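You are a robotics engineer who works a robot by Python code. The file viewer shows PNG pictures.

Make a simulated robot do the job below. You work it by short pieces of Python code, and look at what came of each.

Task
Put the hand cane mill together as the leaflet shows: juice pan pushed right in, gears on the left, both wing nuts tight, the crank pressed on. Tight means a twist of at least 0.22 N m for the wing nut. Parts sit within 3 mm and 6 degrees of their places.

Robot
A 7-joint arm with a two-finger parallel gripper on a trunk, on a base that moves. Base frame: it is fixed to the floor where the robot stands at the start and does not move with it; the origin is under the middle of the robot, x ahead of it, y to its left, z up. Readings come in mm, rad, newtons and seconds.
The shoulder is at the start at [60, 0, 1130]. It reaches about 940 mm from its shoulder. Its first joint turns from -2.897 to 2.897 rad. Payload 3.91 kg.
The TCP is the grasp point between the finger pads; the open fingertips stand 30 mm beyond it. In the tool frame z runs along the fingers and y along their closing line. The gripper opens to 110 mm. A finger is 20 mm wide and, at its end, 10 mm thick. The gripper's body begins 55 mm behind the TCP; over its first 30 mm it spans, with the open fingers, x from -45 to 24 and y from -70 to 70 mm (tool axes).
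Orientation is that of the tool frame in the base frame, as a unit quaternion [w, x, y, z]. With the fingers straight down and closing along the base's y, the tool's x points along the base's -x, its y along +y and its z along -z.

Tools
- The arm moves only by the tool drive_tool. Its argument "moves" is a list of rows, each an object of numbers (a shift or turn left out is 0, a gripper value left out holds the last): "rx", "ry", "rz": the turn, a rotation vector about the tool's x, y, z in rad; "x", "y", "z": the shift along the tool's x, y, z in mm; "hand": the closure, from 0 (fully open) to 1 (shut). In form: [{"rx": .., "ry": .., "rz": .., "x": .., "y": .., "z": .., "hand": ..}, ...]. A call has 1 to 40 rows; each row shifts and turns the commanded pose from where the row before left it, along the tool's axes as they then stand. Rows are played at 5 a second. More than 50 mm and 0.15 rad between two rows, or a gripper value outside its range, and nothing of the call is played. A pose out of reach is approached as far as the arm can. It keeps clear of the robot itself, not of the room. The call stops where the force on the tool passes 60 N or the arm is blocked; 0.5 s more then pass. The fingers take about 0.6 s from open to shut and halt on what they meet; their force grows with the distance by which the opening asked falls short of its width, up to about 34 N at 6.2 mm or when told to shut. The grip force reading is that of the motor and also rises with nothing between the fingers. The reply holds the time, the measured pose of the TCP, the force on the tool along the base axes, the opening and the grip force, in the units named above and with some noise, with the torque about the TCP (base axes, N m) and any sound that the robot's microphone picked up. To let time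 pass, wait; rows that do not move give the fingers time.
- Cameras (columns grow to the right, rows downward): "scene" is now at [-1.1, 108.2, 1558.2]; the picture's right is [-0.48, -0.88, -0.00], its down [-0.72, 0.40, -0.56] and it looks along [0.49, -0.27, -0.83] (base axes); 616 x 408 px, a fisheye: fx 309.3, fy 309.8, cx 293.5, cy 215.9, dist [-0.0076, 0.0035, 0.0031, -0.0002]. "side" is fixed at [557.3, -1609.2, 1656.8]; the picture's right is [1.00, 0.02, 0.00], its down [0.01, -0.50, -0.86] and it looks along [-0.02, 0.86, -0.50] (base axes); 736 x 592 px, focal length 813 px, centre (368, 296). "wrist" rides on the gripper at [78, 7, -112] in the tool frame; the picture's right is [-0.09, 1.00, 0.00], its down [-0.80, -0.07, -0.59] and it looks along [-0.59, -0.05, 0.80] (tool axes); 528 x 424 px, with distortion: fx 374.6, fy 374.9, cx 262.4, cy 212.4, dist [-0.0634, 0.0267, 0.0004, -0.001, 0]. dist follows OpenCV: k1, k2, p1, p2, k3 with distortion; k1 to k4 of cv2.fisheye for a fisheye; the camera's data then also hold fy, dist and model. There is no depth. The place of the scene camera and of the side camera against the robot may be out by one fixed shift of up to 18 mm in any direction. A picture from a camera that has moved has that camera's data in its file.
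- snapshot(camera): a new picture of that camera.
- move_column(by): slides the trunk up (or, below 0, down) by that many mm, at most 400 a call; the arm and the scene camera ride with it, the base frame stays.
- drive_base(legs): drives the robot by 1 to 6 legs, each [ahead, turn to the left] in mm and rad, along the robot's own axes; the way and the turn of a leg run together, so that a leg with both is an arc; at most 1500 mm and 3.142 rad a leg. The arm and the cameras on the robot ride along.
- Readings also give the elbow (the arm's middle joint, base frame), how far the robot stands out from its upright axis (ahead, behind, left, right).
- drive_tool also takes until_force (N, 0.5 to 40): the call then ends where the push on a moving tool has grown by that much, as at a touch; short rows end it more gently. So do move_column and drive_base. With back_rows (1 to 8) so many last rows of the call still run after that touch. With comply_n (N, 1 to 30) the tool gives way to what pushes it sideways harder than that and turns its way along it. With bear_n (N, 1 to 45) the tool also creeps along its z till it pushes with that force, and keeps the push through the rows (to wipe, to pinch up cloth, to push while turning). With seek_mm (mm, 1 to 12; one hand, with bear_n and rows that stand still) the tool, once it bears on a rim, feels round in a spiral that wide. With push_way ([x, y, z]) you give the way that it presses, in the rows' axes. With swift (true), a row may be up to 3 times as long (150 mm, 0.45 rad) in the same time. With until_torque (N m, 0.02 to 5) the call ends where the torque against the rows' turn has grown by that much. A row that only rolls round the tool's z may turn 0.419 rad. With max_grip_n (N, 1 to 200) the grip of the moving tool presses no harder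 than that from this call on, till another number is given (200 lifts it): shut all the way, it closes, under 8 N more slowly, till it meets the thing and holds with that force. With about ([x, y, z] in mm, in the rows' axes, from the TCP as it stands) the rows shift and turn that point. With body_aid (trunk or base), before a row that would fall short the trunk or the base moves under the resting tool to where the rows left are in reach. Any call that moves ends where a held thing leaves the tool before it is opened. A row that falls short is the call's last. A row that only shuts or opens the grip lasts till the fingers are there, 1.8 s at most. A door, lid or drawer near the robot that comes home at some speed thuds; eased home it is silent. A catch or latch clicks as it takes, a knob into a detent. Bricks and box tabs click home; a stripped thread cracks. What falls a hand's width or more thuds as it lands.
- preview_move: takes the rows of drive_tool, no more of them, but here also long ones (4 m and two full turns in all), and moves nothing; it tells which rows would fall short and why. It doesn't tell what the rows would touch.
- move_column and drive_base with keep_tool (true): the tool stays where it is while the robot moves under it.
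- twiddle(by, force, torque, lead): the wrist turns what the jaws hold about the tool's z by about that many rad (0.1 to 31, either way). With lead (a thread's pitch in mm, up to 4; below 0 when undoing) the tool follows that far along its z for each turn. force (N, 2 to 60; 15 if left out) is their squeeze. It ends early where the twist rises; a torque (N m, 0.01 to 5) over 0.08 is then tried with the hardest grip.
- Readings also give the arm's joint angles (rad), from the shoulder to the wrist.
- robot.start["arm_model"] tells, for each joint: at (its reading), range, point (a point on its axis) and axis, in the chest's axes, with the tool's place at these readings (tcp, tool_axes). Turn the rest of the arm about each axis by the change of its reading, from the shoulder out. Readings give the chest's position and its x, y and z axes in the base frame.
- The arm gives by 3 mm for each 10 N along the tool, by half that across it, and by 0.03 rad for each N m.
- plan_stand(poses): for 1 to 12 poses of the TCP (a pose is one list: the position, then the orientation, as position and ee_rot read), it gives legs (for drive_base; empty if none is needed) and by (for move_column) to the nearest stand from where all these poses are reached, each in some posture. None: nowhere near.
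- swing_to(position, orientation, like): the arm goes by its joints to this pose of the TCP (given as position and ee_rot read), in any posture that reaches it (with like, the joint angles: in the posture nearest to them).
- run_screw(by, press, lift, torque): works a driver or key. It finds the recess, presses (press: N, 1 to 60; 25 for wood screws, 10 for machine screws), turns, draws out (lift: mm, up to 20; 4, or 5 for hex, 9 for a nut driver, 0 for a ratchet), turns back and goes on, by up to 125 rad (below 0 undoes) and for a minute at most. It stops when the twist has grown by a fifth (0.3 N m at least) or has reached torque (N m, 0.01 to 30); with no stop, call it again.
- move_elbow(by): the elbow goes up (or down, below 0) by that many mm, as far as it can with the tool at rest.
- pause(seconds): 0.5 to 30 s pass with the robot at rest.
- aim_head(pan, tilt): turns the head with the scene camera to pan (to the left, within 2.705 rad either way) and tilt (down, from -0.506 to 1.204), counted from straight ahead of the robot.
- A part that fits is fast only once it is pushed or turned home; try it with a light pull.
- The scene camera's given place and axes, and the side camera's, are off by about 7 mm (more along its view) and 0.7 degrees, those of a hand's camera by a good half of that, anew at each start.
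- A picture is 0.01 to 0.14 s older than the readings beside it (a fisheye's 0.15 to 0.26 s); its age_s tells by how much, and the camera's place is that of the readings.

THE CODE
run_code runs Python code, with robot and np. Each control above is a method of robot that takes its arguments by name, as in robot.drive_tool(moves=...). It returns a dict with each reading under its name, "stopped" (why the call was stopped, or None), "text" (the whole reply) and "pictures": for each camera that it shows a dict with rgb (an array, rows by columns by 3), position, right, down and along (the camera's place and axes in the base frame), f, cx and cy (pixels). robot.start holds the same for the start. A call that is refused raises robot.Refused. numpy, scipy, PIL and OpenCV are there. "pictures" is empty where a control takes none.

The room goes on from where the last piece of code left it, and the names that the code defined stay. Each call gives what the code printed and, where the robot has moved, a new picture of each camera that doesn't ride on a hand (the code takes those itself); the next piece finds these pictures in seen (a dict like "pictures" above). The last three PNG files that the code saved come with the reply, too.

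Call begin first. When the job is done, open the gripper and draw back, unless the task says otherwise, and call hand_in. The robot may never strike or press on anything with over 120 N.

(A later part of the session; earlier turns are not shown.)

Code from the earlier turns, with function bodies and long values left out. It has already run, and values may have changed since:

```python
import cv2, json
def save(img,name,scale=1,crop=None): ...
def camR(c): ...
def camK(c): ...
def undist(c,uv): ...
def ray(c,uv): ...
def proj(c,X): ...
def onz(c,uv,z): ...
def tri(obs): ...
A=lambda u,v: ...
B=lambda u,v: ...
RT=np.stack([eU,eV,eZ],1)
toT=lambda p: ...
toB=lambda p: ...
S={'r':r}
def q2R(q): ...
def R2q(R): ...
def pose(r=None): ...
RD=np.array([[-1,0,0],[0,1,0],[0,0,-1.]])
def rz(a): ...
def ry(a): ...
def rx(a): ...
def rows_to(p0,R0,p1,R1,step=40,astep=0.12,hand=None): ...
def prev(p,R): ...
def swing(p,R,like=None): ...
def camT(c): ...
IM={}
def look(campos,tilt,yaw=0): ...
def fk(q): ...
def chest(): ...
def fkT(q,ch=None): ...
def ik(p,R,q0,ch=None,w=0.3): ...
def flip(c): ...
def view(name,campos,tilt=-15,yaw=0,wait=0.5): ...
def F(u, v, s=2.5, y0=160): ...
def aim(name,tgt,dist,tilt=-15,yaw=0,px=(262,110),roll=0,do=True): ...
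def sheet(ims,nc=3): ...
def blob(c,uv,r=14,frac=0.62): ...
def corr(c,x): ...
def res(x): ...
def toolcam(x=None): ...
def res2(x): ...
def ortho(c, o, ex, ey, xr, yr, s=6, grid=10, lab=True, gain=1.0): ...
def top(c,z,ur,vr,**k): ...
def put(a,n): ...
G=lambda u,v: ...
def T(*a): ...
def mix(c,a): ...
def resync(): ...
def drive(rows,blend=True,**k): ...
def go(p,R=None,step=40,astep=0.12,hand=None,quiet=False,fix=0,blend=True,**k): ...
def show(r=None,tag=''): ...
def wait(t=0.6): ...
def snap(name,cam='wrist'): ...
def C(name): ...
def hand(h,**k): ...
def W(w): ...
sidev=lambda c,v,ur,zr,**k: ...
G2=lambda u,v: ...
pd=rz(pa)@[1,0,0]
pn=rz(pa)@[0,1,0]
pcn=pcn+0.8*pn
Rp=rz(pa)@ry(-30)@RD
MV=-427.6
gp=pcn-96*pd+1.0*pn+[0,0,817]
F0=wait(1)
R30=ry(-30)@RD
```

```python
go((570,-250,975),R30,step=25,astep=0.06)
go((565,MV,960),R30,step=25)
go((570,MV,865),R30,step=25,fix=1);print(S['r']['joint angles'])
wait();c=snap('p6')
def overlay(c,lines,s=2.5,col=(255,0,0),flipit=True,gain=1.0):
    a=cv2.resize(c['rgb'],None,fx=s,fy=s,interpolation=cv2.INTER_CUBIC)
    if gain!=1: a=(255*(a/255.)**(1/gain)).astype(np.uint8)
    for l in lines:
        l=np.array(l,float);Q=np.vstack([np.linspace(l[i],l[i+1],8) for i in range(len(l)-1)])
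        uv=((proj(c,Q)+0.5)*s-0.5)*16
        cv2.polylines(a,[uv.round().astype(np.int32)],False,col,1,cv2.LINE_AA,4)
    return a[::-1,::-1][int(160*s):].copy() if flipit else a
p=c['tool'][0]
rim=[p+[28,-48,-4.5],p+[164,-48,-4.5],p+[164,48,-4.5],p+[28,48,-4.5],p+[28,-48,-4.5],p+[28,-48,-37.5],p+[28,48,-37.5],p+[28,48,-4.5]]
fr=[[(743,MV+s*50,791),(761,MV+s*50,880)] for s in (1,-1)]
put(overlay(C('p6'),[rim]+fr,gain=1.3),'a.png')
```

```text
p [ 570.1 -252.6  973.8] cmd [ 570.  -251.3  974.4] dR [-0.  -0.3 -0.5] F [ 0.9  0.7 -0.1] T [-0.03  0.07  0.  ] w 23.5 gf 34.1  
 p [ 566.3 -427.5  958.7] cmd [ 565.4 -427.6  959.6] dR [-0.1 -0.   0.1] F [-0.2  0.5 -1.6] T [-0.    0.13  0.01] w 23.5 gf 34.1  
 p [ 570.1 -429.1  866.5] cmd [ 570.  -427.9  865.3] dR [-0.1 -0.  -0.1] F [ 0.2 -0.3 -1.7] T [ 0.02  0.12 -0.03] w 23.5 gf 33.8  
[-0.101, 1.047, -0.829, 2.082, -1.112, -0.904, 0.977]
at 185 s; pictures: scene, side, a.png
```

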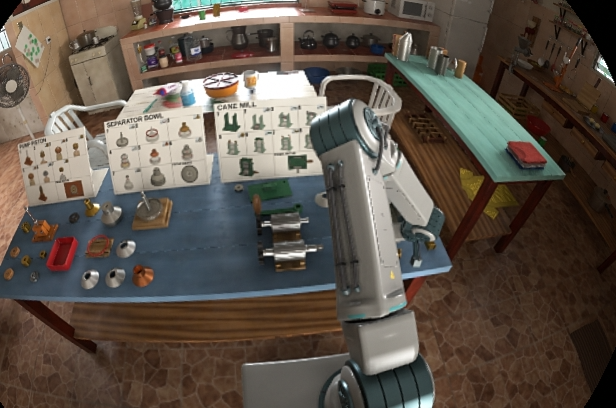

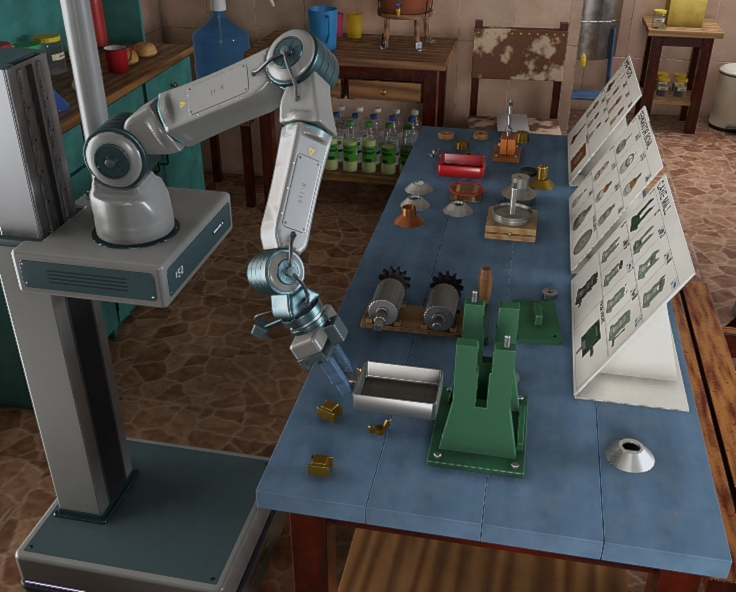

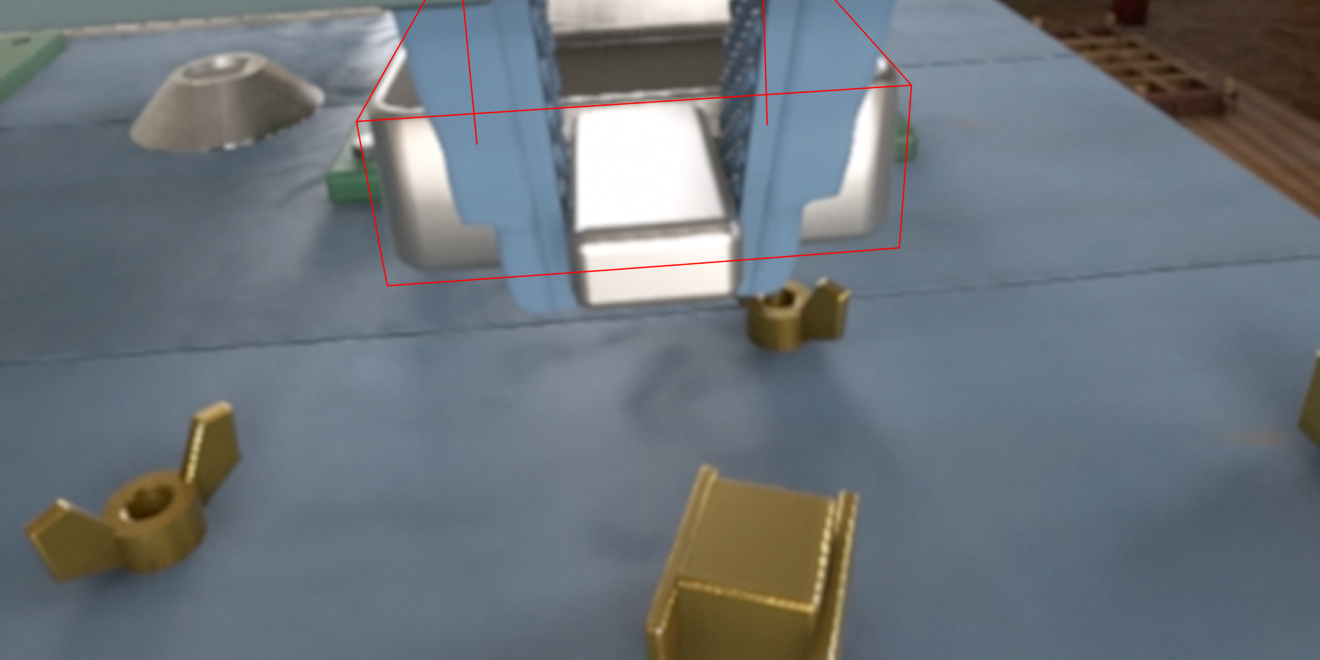

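```python
go((620,MV,862),step=10,until_force=4)
if not S['r']['stopped']: go((680,MV,855),step=10,until_force=4)
if not S['r']['stopped']: go((684,MV,832),step=6,until_force=4)
print(wait(1));show();c=snap('p7');save(flip(c)[160:],'a.png',2.5)
```

```text
p [ 620.7 -426.6  863.5] cmd [ 620.1 -427.4  862.3] dR [-0.1 -0.  -0.1] F [-0.5  0.3 -1.2] T [-0.01  0.08  0.02] w 23.5 gf 34.1  
 p [ 680.7 -426.7  855.1] cmd [ 680.1 -427.4  855. ] dR [-0.1 -0.   0.1] F [ 0.2  0.  -1.2] T [0.01 0.1  0.  ] w 23.5 gf 34.1  
 p [ 685.1 -426.3  831.8] cmd [ 684.2 -427.4  832. ] dR [-0.1 -0.   0.1] F [ 0.4 -0.6 -1.7] T [-0.01  0.09  0.  ] w 23.5 gf 34.3  
[-0.071  0.292 -1.15 ]
 p [ 684.8 -426.4  832. ] cmd [ 684.2 -427.4  832. ] dR [-0.1 -0.   0.1] F [-0.1  0.3 -1.2] T [ 0.    0.1  -0.01] w 23.5 gf 33.3
at 193 s; pictures: scene, side, a.png
```

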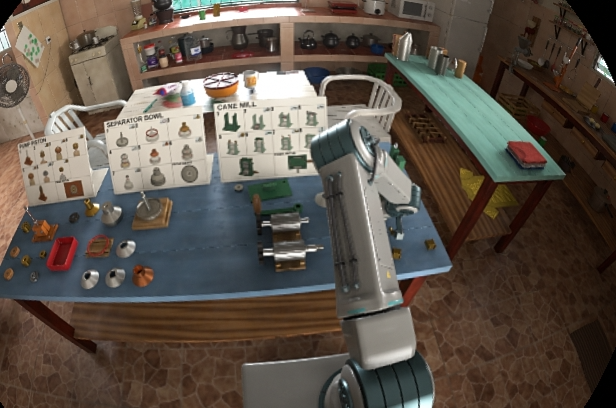

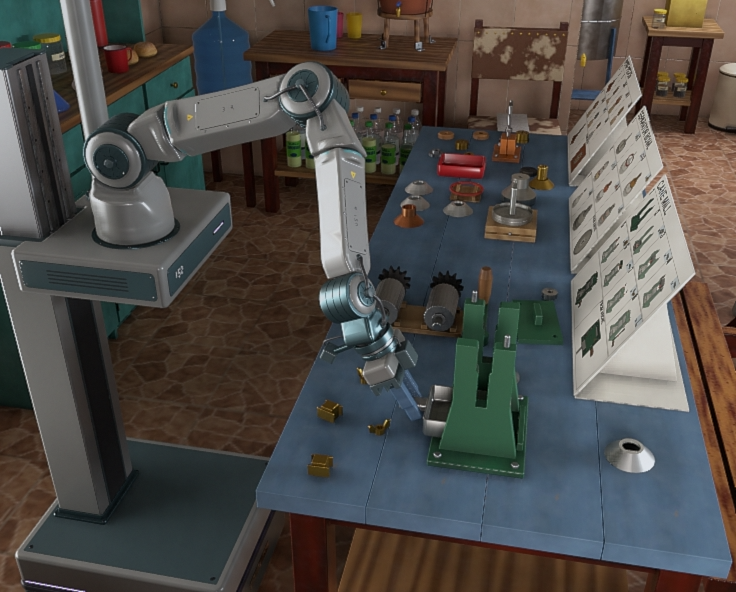

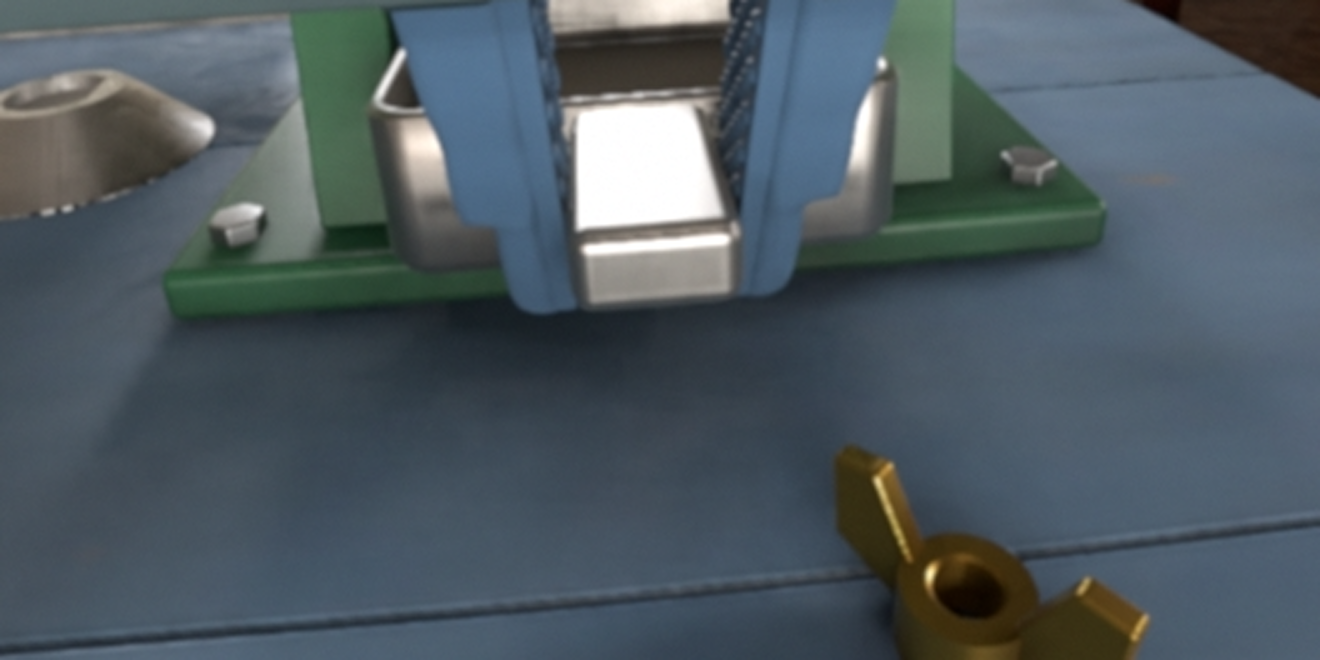

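```python
def creep(d,n,flim,axis=None,verbose=True,t=0.5):
    # small steps with a mean force reading after each; ends when the force along the way has grown by flim
    d=np.array(d,float);e=d/np.linalg.norm(d) if axis is None else np.array(axis,float);f0=wait(0.8)
    for i in range(n):
        go(S['cp']+d,quiet=True,blend=False);f=wait(t)
        if verbose: print(' cmd',S['cp'].round(1),'p',pose()[0].round(1),'F',f.round(1),'T',toT(S['r']['wrist_torque']).round(2),[l for l in S['r']['text'].split('\n') if 'sound' in l or 'hear' in l] or '')
        if -(f-f0)@e>flim or np.linalg.norm(f-f0)>max(12,2*flim): return True
    return False
creep([0,0,-1],7,1.3)
go(S['cp']+[0,0,0.8],blend=False)
go(S['cp']+[30,0,0],step=2,until_force=6);print(wait(1));show()
```

```text
cmd [ 684.2 -427.4  831. ] p [ 684.3 -427.9  830.7] F [-0.1  0.  -1.1] T [ 0.03  0.08 -0.02] 
 cmd [ 684.2 -427.4  830. ] p [ 684.4 -426.9  829.7] F [-0.1 -0.4 -1.1] T [0.05 0.12 0.  ] 
 cmd [ 684.2 -427.4  829. ] p [ 685.3 -427.3  828.3] F [-0.1 -0.1 -1.4] T [ 0.02  0.06 -0.03] 
 cmd [ 684.2 -427.4  828. ] p [ 685.3 -427.3  828.2] F [-0.3 -0.3 -0. ] T [0.04 0.03 0.05] 
 cmd [ 684.2 -427.4  827. ] p [ 685.2 -427.3  827.9] F [-1.1 -0.5  4.1] T [ 0.04 -0.15 -0.02] 
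 p [ 685.2 -427.3  828. ] cmd [ 684.2 -427.4  827.8] dR [ 0.2 -0.5  0.2] F [-0.5  0.5  3.6] T [ 0.01 -0.06  0.02] w 23.5 gf 34.0  
 p [ 701.4 -425.7  828.9] cmd [ 701.4 -425.7  828.9] dR [ 0.1 -0.4  0.2] F [-0.6 -0.7  3.8] T [-0.    0.01 -0.01] w 23.5 gf 34.5 stopped in row 11: the force on the tool changed by as much as was asked; the commanded pose now lies on the row's line, as far along as the tool got ["stopped in row 11: the force on the tool changed by as much as was asked; the commanded pose now lies on the row's line, as far along as the tool got"]
[-0.394 -0.475  2.92 ]
 p [ 701.4 -425.6  828.9] cmd [ 701.4 -425.7  828.9] dR [ 0.1 -0.4  0.2] F [-0.4 -0.5  2.9] T [0.02 0.   0.02] w 23.5 gf 34.2
at 202 s; pictures: scene, side
```

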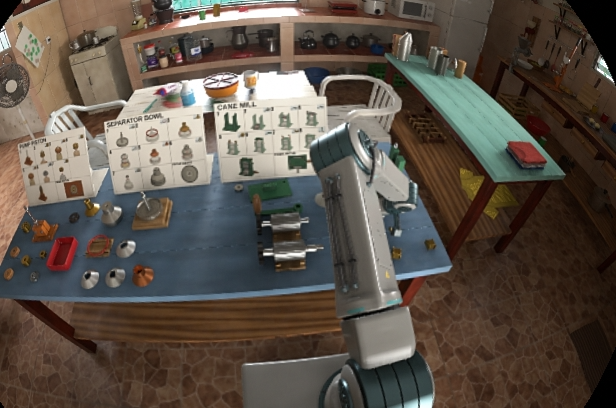

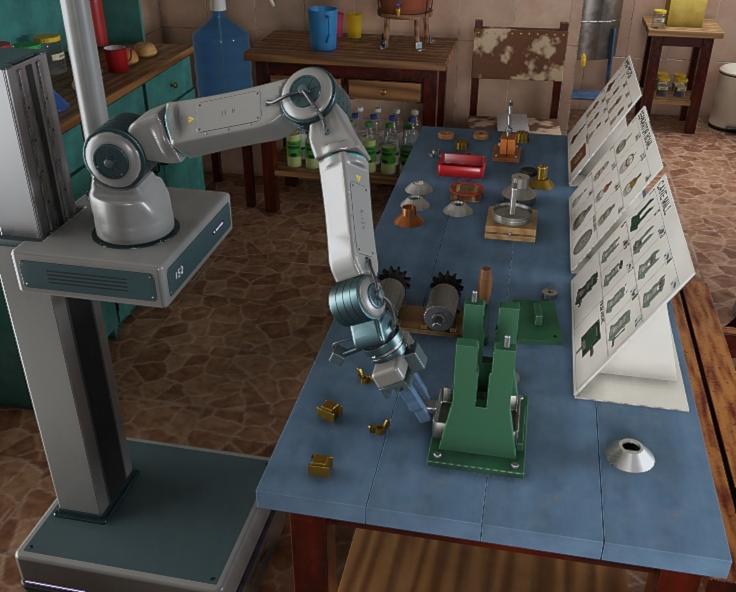

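```python
go(S['cp']+[0,0,0.7],blend=False)
creep([0.6,0,0],5,4)
go(S['cp']+[-0.6,0,0],blend=False)
hand(W(40));show()
go(S['cp']+[-25,0,45],step=15,until_force=5)
go((660,MV,1060),R30)
go((740,MV,1130),RD)
aim('p8',(803,-427,990),240,-15,0)
put(top(C('p8'),823.5,(680,890),(-500,-355),s=4.5,gain=1.4),'a.png');print(S['r']['joint angles'])
```

```text
p [ 701.6 -426.   829. ] cmd [ 701.4 -425.7  829.6] dR [ 0.1 -0.   0.3] F [-0.9  0.1  0.5] T [-0.05 -0.11  0.02] w 23.5 gf 34.2  
 cmd [ 702.  -425.7  829.6] p [ 701.6 -426.   829.1] F [-0.8  0.4  0.2] T [-0.04 -0.06  0.  ] 
 cmd [ 702.6 -425.7  829.6] p [ 700.1 -427.8  829.1] F [-3.9  1.5  0.7] T [-0.01 -0.13  0.09] 
 cmd [ 703.2 -425.7  829.6] p [ 700.2 -427.5  829.3] F [-3.2  1.3  0.5] T [-0.03 -0.05  0.05] 
 cmd [ 703.8 -425.7  829.6] p [ 700.3 -427.5  829.5] F [-5.7  2.   0.6] T [-0.02 -0.06  0.03] 
 p [ 700.2 -427.5  829.1] cmd [ 703.2 -425.7  829.6] dR [0.1 0.1 0.2] F [-2.6  1.7  0. ] T [-0.03 -0.1   0.06] w 23.5 gf 34.2  
 p [ 702.6 -427.3  828.2] cmd [ 703.2 -425.7  829.6] dR [0.1 0.5 0.1] F [-1.2  0.8  0.2] T [ 0.   -0.01 -0.02] w 40.6 gf 0.0  
 p [ 679.3 -426.9  874.1] cmd [ 678.8 -426.3  874.4] dR [0.2 0.7 0.1] F [ 0.4 -1.   0. ] T [0.02 0.   0.02] w 40.6 gf 0.1  
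 p [ 660.4 -429.7 1058.3] cmd [ 660.1 -428.3 1059.4] dR [ 0.  -0.1  0.2] F [ 0.3 -0.5  0.5] T [-0.01  0.02  0.02] w 40.6 gf 0.1  
 p [ 741.1 -428.7 1129.5] cmd [ 740.4 -428.  1129.8] dR [-0.   0.3 -0. ] F [ 0.4 -0.7 -0.9] T [0.03 0.02 0.03] w 40.6 gf 0.1  
!! short p8 [-59.348  -1.683  21.964]
[0.225, 1.23, -0.951, 0.255, -2.283, -1.826, 2.695]
at 215 s; pictures: scene, side, a.png
```

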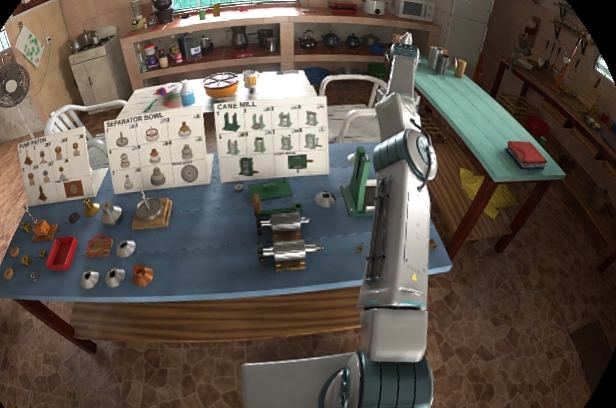

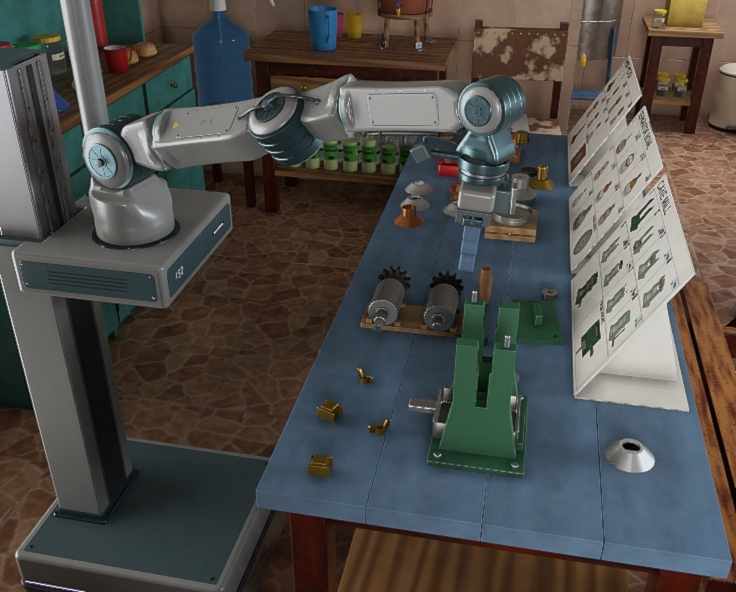

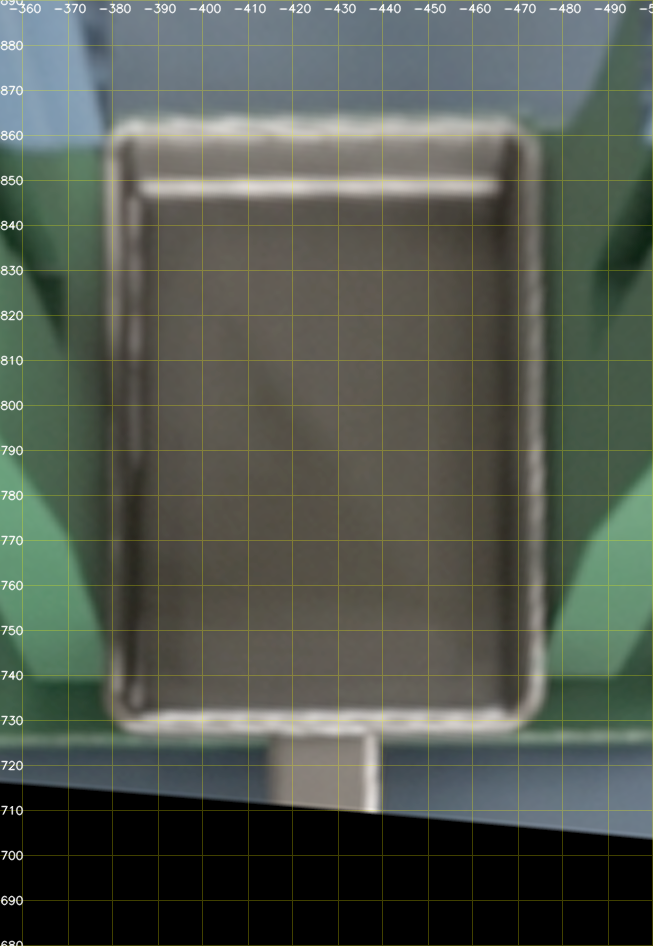

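```python
go((600,-300,1200),RD)
S['r']=robot.drive_base(legs=[[130,0]]);resync();show()
def swing(p,R,like=None):
    k={} if like is None else {'like':[float(a) for a in like]}
    S['r']=robot.swing_to(position=[float(a) for a in toB(p)],orientation=R2q(RT@R),**k);S['R']=R
    S['cp'],S['cR']=np.array(p,float),R.copy();S['n']=2;show();print(S['r']['joint angles'])
q,e=ik(np.array([700,-250,1250.]),RD,[0,0.3,0,1.3,0,1.5,0]);print(q,e)
try: swing((700,-250,1250),RD,q)
except robot.Refused as e: print(e)
h=S['r']['robot x, y, heading'];print(h,toT([h[0],h[1],0]))
```

```text
p [ 598.5 -301.1 1197.7] cmd [ 599.2 -300.6 1198.8] dR [ 0.4 -0.1 -0. ] F [-0.2 -0.1  0.2] T [ 0.   -0.02 -0.02] w 40.6 gf 0.0  
 p [ 729.  -302.2 1198.3] cmd [ 729.  -302.2 1198.3] dR [ 0.3  0.  -0.2] F [ 0.4  0.2 -0.8] T [ 0.   -0.01  0.01] w 40.6 gf 0.1  
[ 0.075  0.196 -0.04   1.602  0.008  1.344 -0.126] 0.00022388843773166276
 p [ 700.6 -250.5 1250.1] cmd [ 700. -250. 1250.] dR [0.  0.  0.3] F [0.2 0.2 0.1] T [-0.    0.02  0.  ] w 40.6 gf 0.0  
[0.08, 0.197, -0.035, 1.6, 0.009, 1.344, -0.131]
[146.6, -224.1, -0.183] [ 183.086 -195.428    0.   ]
at 225 s; pictures: scene, side
```

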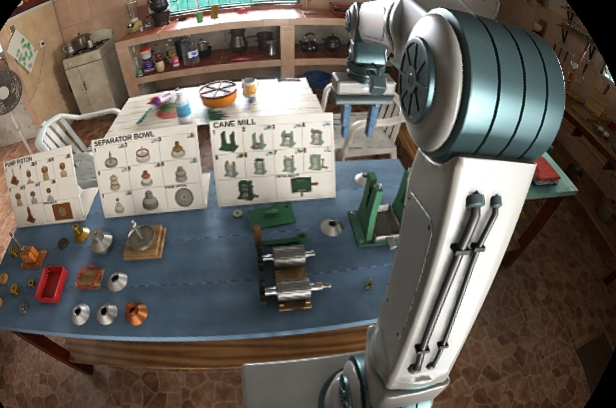

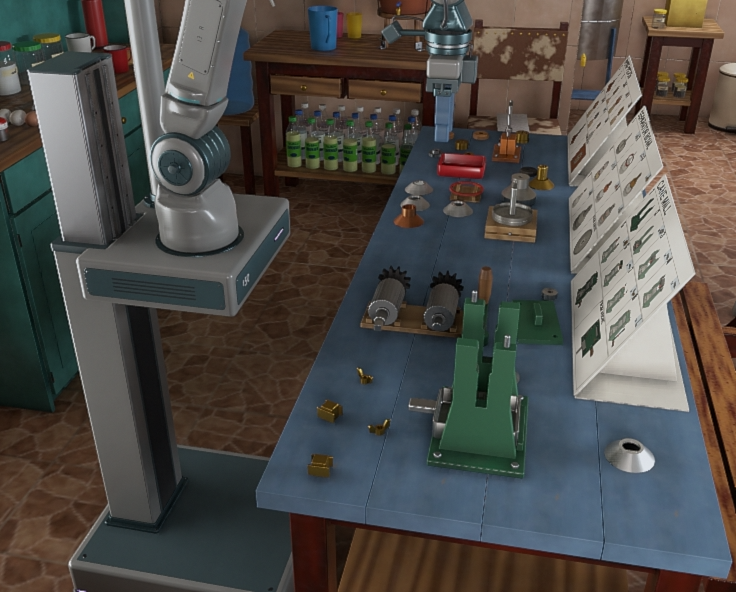

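```python
hand(0)
aim('r0',(702,-100,820),260,-18,0,px=(262,100))
aim('r1',(593,-108,820),260,-18,0,px=(262,100))
aim('r2',(648,-110,820),330,-10,0,px=(262,100))
aim('r3',(648,-20,820),300,35,-90,px=(262,100))
print(S['r']['joint angles'])
go((650,-100,1050),RD)
go((650,-200,1050),rz(90)@RD)
aim('r4',(630,-180,820),270,35,90,px=(262,100))
print(S['r']['joint angles']);show()
save(sheet([flip(IM[n])[160:] for n in ('r0','r1')],1),'a.png',2.2)
save(sheet([flip(IM[n])[160:] for n in ('r3','r4')],1),'b.png',2.2)
```

```text
[-1.122, 0.934, -0.497, 1.532, -0.063, 1.164, 2.321]
 p [ 649.6  -99.9 1048.6] cmd [ 649.9 -100.  1049.5] dR [ 0.3 -0.3  0.3] F [ 0.1 -0.3  0.4] T [0.01 0.   0.01] w 109.6 gf 0.0  
 p [ 650.3 -200.3 1050.5] cmd [ 650.1 -200.1 1050.2] dR [ 0.1 -0.1  0.1] F [-1.  -0.6 -1. ] T [ 0.   -0.02  0.03] w 109.6 gf 0.1  
[0.843, 0.724, 0.466, 2.084, 0.379, 0.705, -2.347]
 p [ 629.2 -272.7  929.7] cmd [ 628.8 -272.5  930.1] dR [ 0.1 -0.1 -0. ] F [ 0.  -0.1 -0.4] T [-0.02 -0.02  0.  ] w 109.6 gf 0.1
at 245 s; pictures: scene, side, a.png, b.png
```

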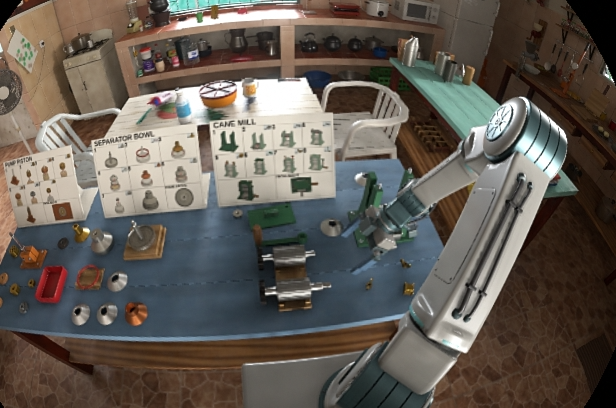

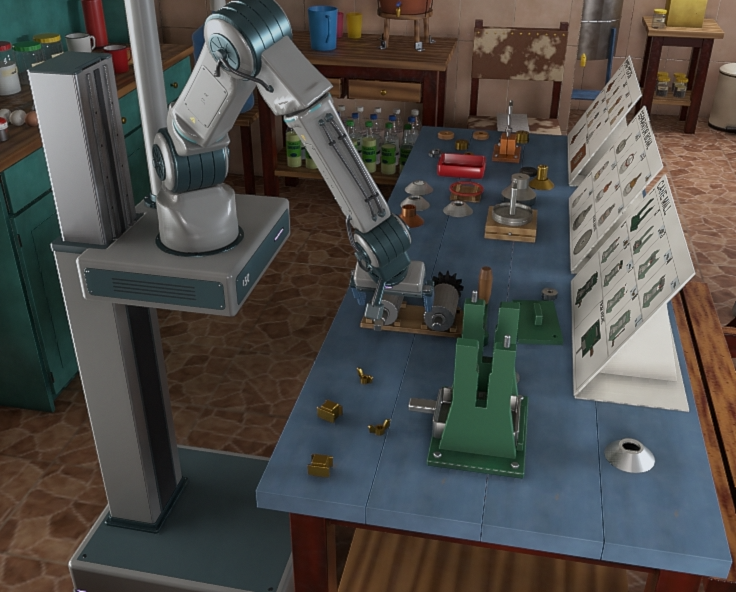

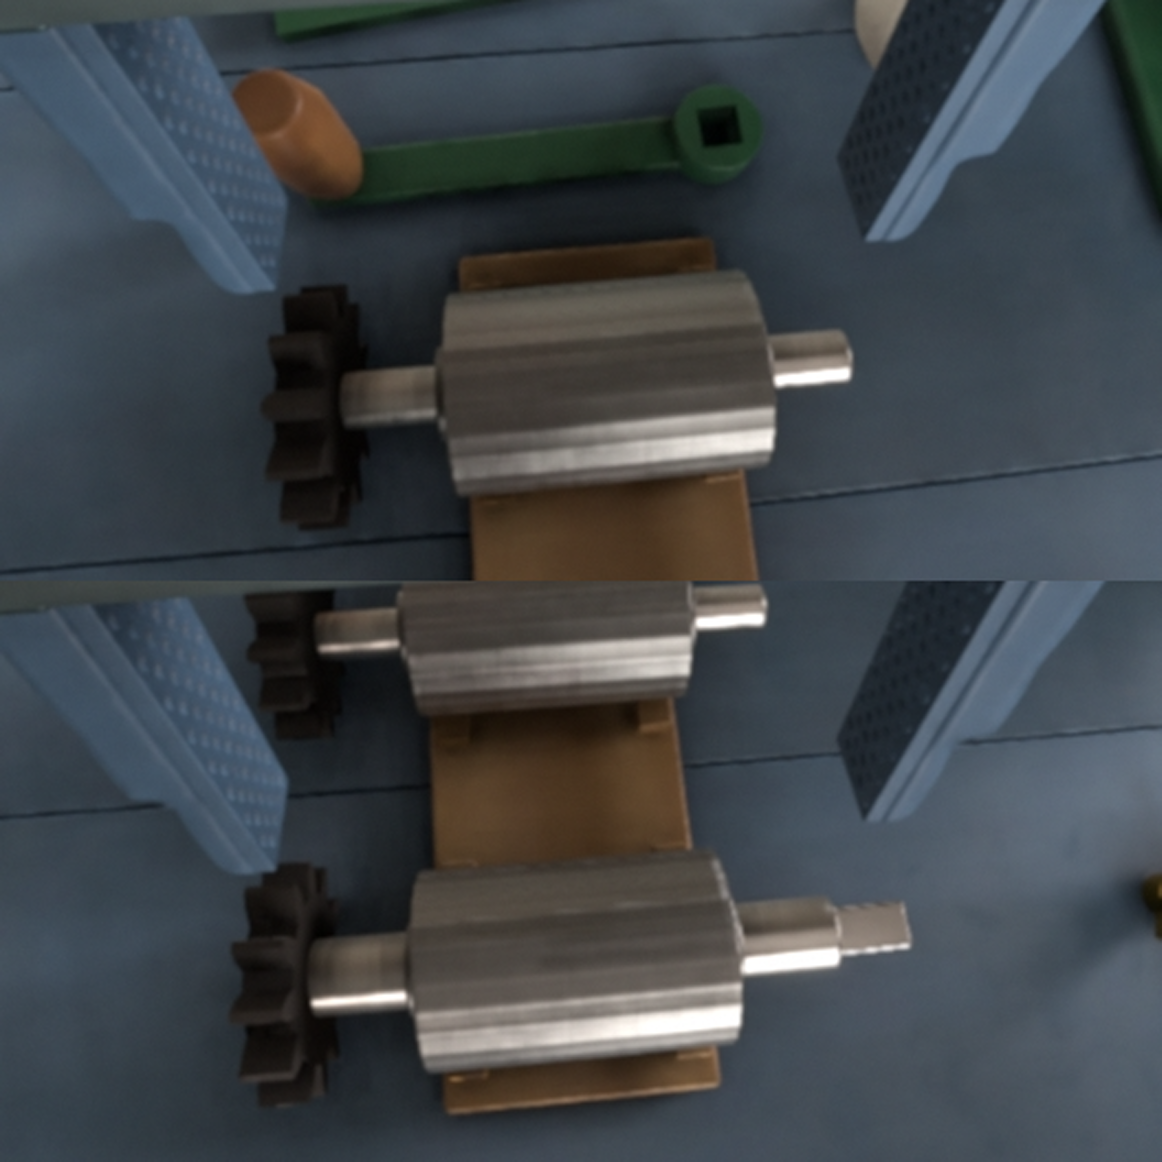

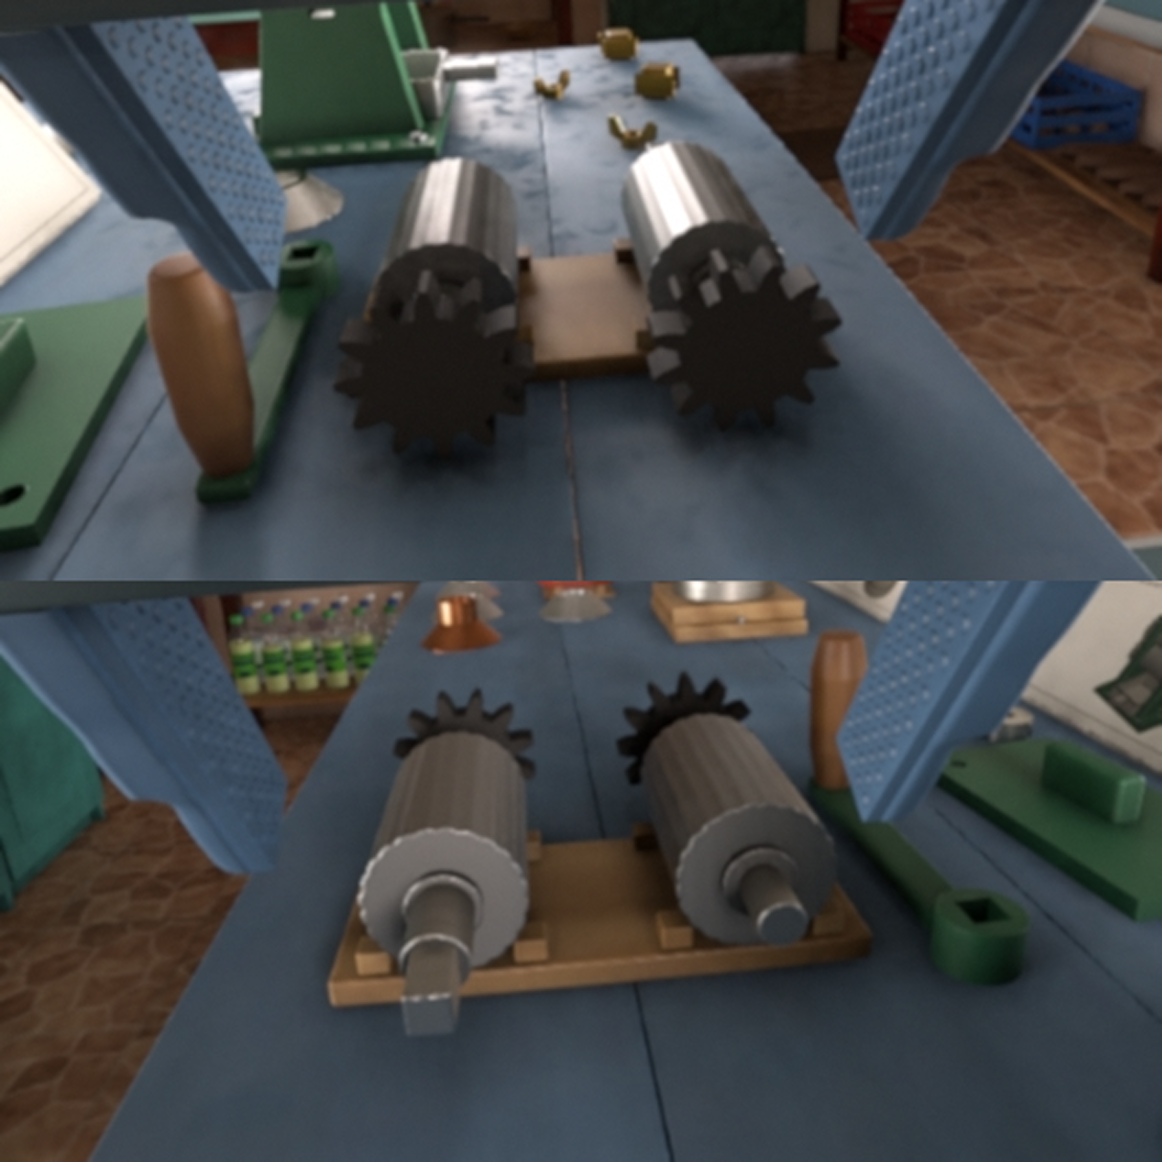

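```python
print('short end',T(('r0',G(850,357)),('r1',G(766,605)),('r4',G(781,922))))
print('sq end top mid',T(('r1',G(909,925)),('r4',G(430,997))))
put(np.vstack([top(C('r0'),819,(660,745),(-205,-5),s=6.5,gain=1.4),top(C('r1'),819,(550,635),(-205,-5),s=6.5,gain=1.4)]),'a.png')
```

```text
short end (array([ 696.9, -182.5,  821.7]), [0.5, 0.6, 1.0])
sq end top mid (array([ 588.5, -209. ,  825.3]), [0.8, 0.8])
at 245 s; pictures: a.png
```

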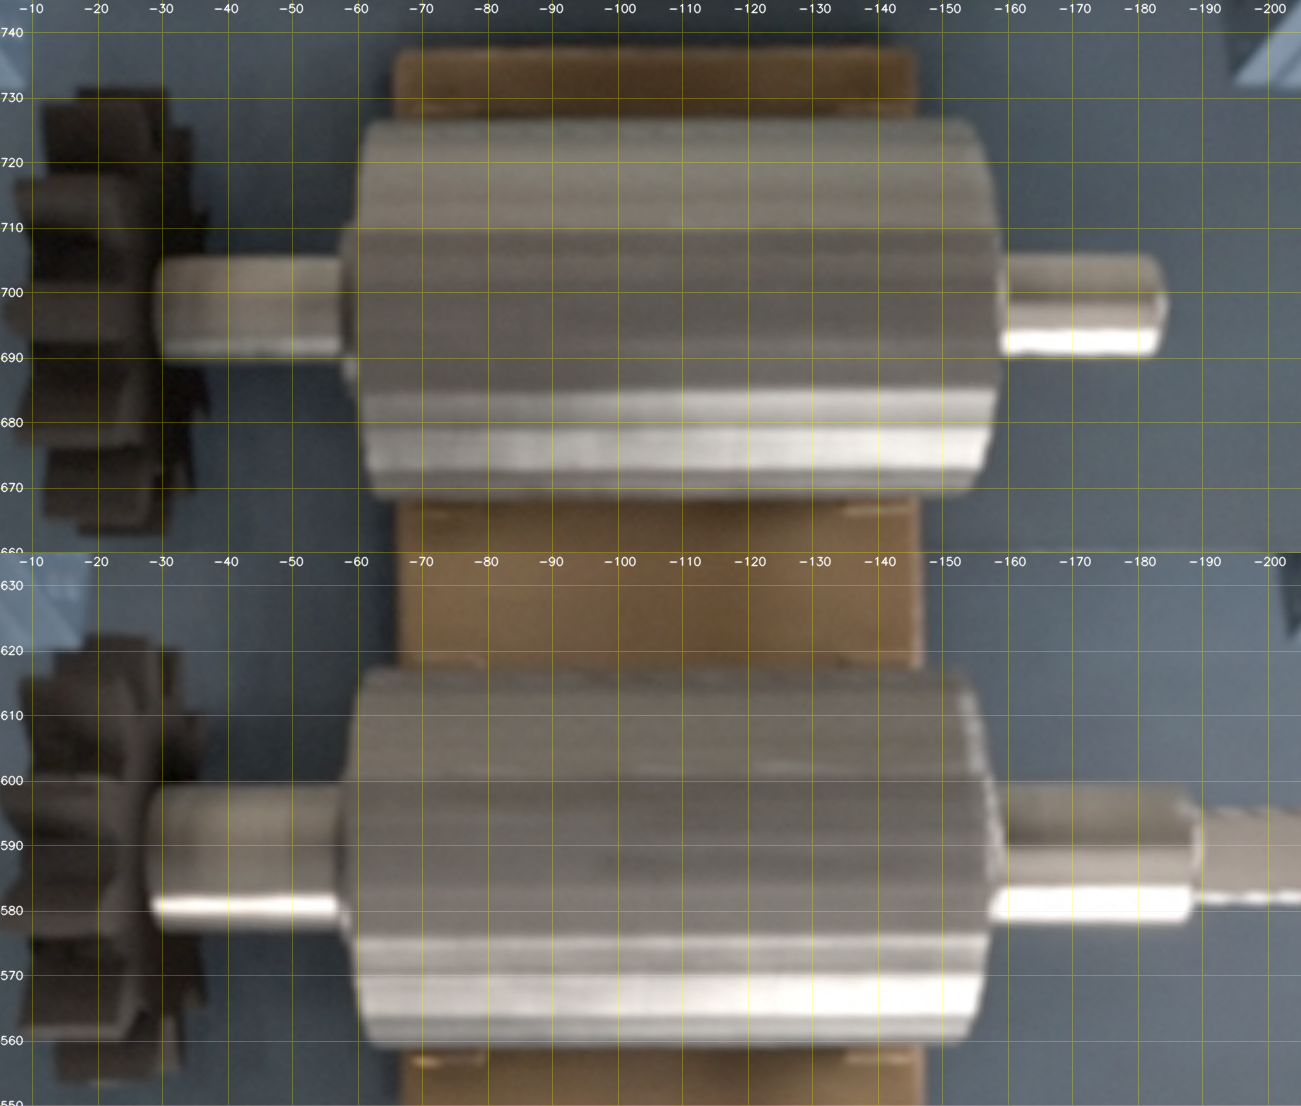

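```python
a=sidev(C('r3'),-16,(545,745),(775,865),s=6.5,gain=2.0)
for u0,ph in ((697.6,0),(588.1,15)):
    for k in range(12):
        t=np.radians(ph+30*k);cv2.circle(a,(int((u0+35*np.sin(t)-545)*6.5),int((865-819-35*np.cos(t))*6.5)),2,(255,0,0),-1)
b=sidev(C('r4'),-30,(545,745),(775,865),s=6.5,gain=2.0)
put(np.vstack([a,b]),'a.png')
go((629,-272,1050),rz(90)@RD);go((640,-560,1050),RD,step=45);wait();c=snap('g0','side');p=pose()[0]
put(ortho(c,p,(1,0,0),(0,0,1),(-130,90),(-50,230),s=3.5),'b.png')
go((640,-560,1050),rz(-90)@RD);wait();c=snap('g1','side');p=pose()[0]
put(ortho(c,p,(1,0,0),(0,0,1),(-110,110),(-50,230),s=3.5),'c.png')
```

```text
p [ 629.6 -270.7 1049.8] cmd [ 629.2 -271.6 1049.9] dR [-0.2 -0.1 -0.4] F [-0.3 -0.2  0.1] T [ 0.   -0.01  0.01] w 109.6 gf 0.0  
 p [ 640.8 -559.2 1048.8] cmd [ 640.3 -559.7 1049.6] dR [0.1 0.4 0.2] F [-0.1  0.3  0.3] T [-0.01 -0.01 -0.01] w 109.6 gf 0.1  
 p [ 638.7 -561.2 1050.4] cmd [ 639.6 -560.4 1050.1] dR [0.1 0.2 0.3] F [ 0.6 -0.1  1. ] T [ 0.02 -0.03  0.  ] w 109.6 gf 0.1
at 254 s; pictures: scene, side, a.png, b.png, c.png
```

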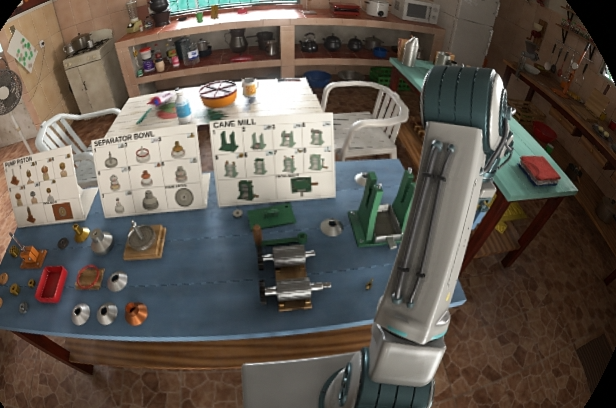

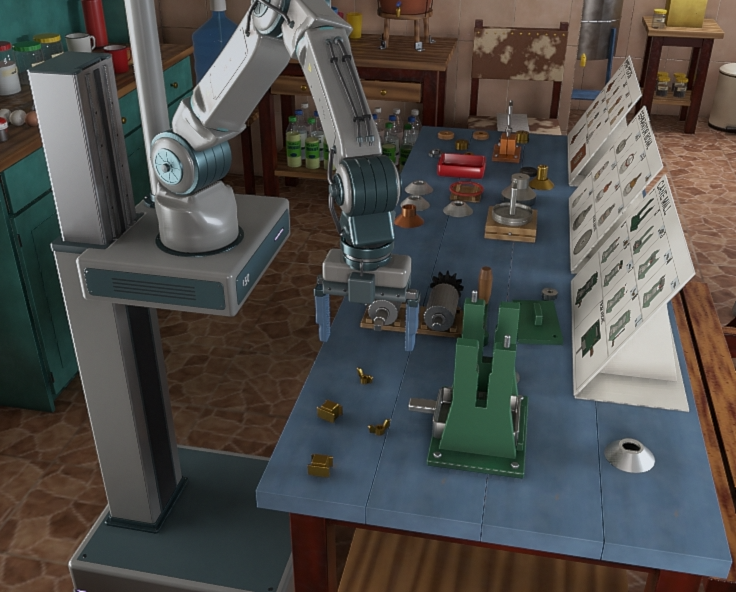

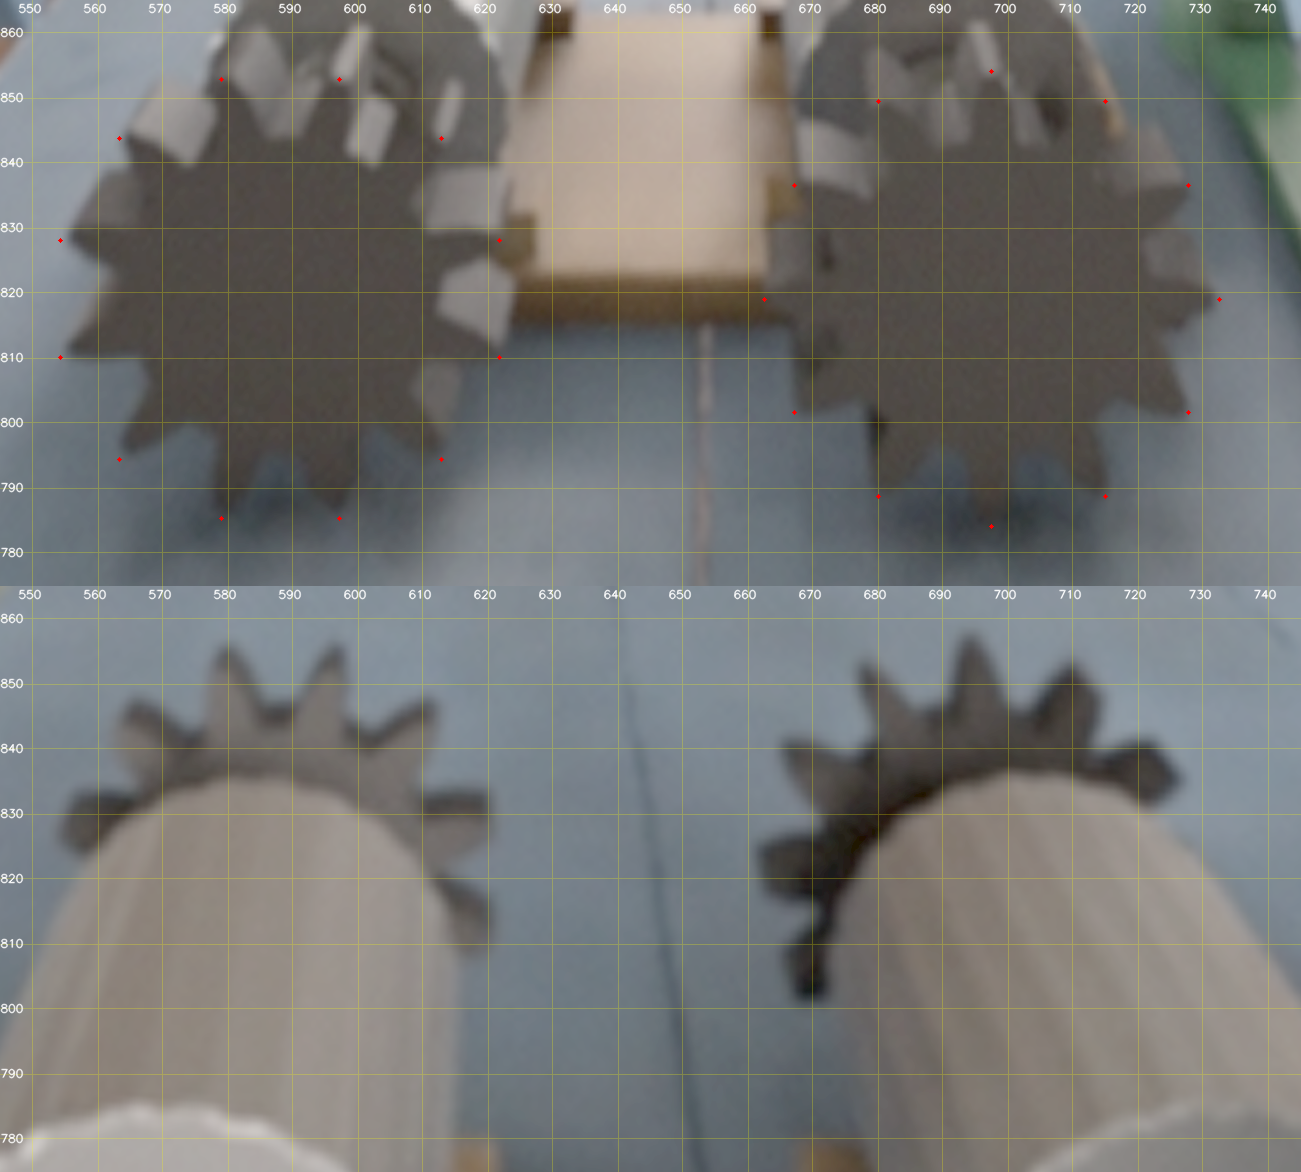

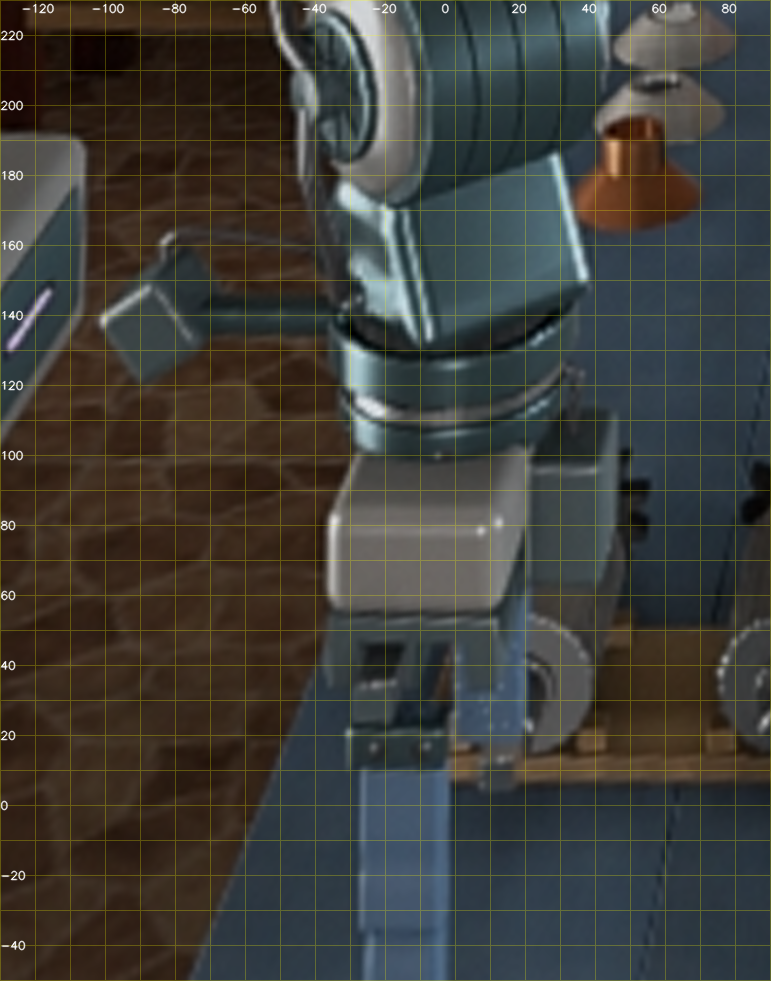

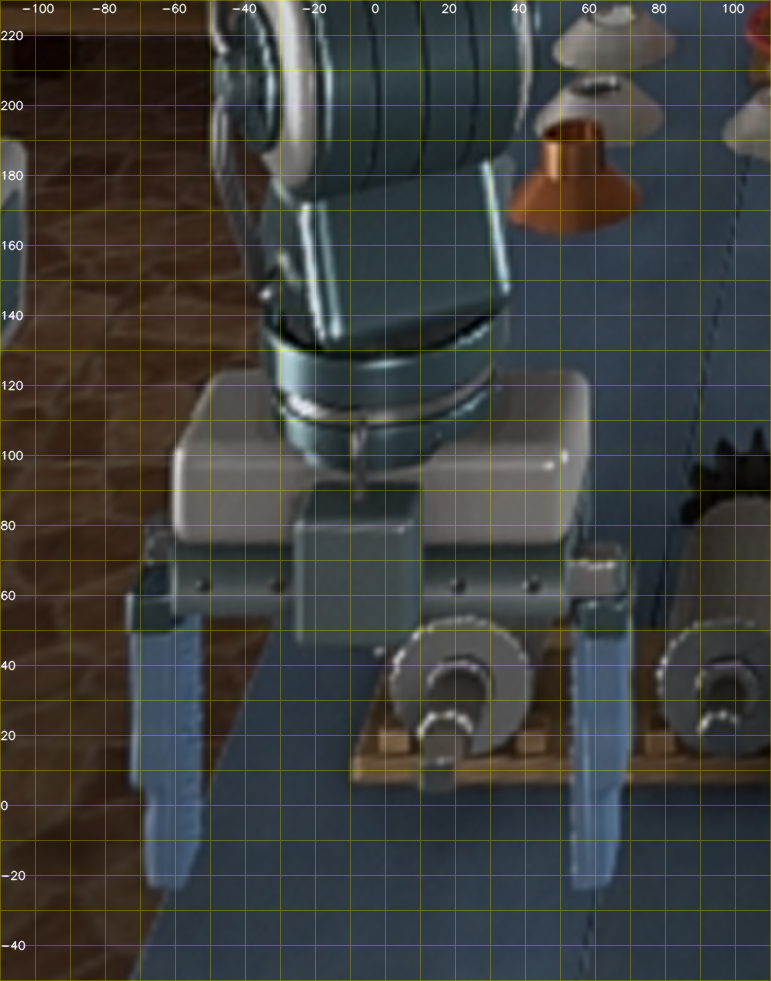

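```python
RL=rz(-90)@RD;Rr=rz(0.25)@RL
go((660,-250,1060),RL,hand=W(84))
g1=np.array([697.8,-102.3,838])
go(g1+[0,0,70],Rr,fix=1);wait();c=snap('r5')
put(top(C('r5'),819,(660,745),(-205,-5),s=6.5,gain=1.4),'a.png');print(S['r']['joint angles'])
```

```text
p [ 660.8 -250.8 1059. ] cmd [ 660.3 -250.3 1059.7] dR [-0.2  0.1  0.2] F [-0.2  0.1 -0.4] T [ 0.03 -0.    0.02] w 83.6 gf 0.0  
 p [ 697.6 -101.   907.7] cmd [ 697.8 -102.   907.9] dR [-0.1  0.1 -0. ] F [ 0.6  0.9 -0.2] T [0.01 0.01 0.01] w 83.6 gf 0.2  
[-0.52, 0.716, -0.384, 1.977, 0.496, 0.539, 1.347]
at 259 s; pictures: scene, side, a.png
```

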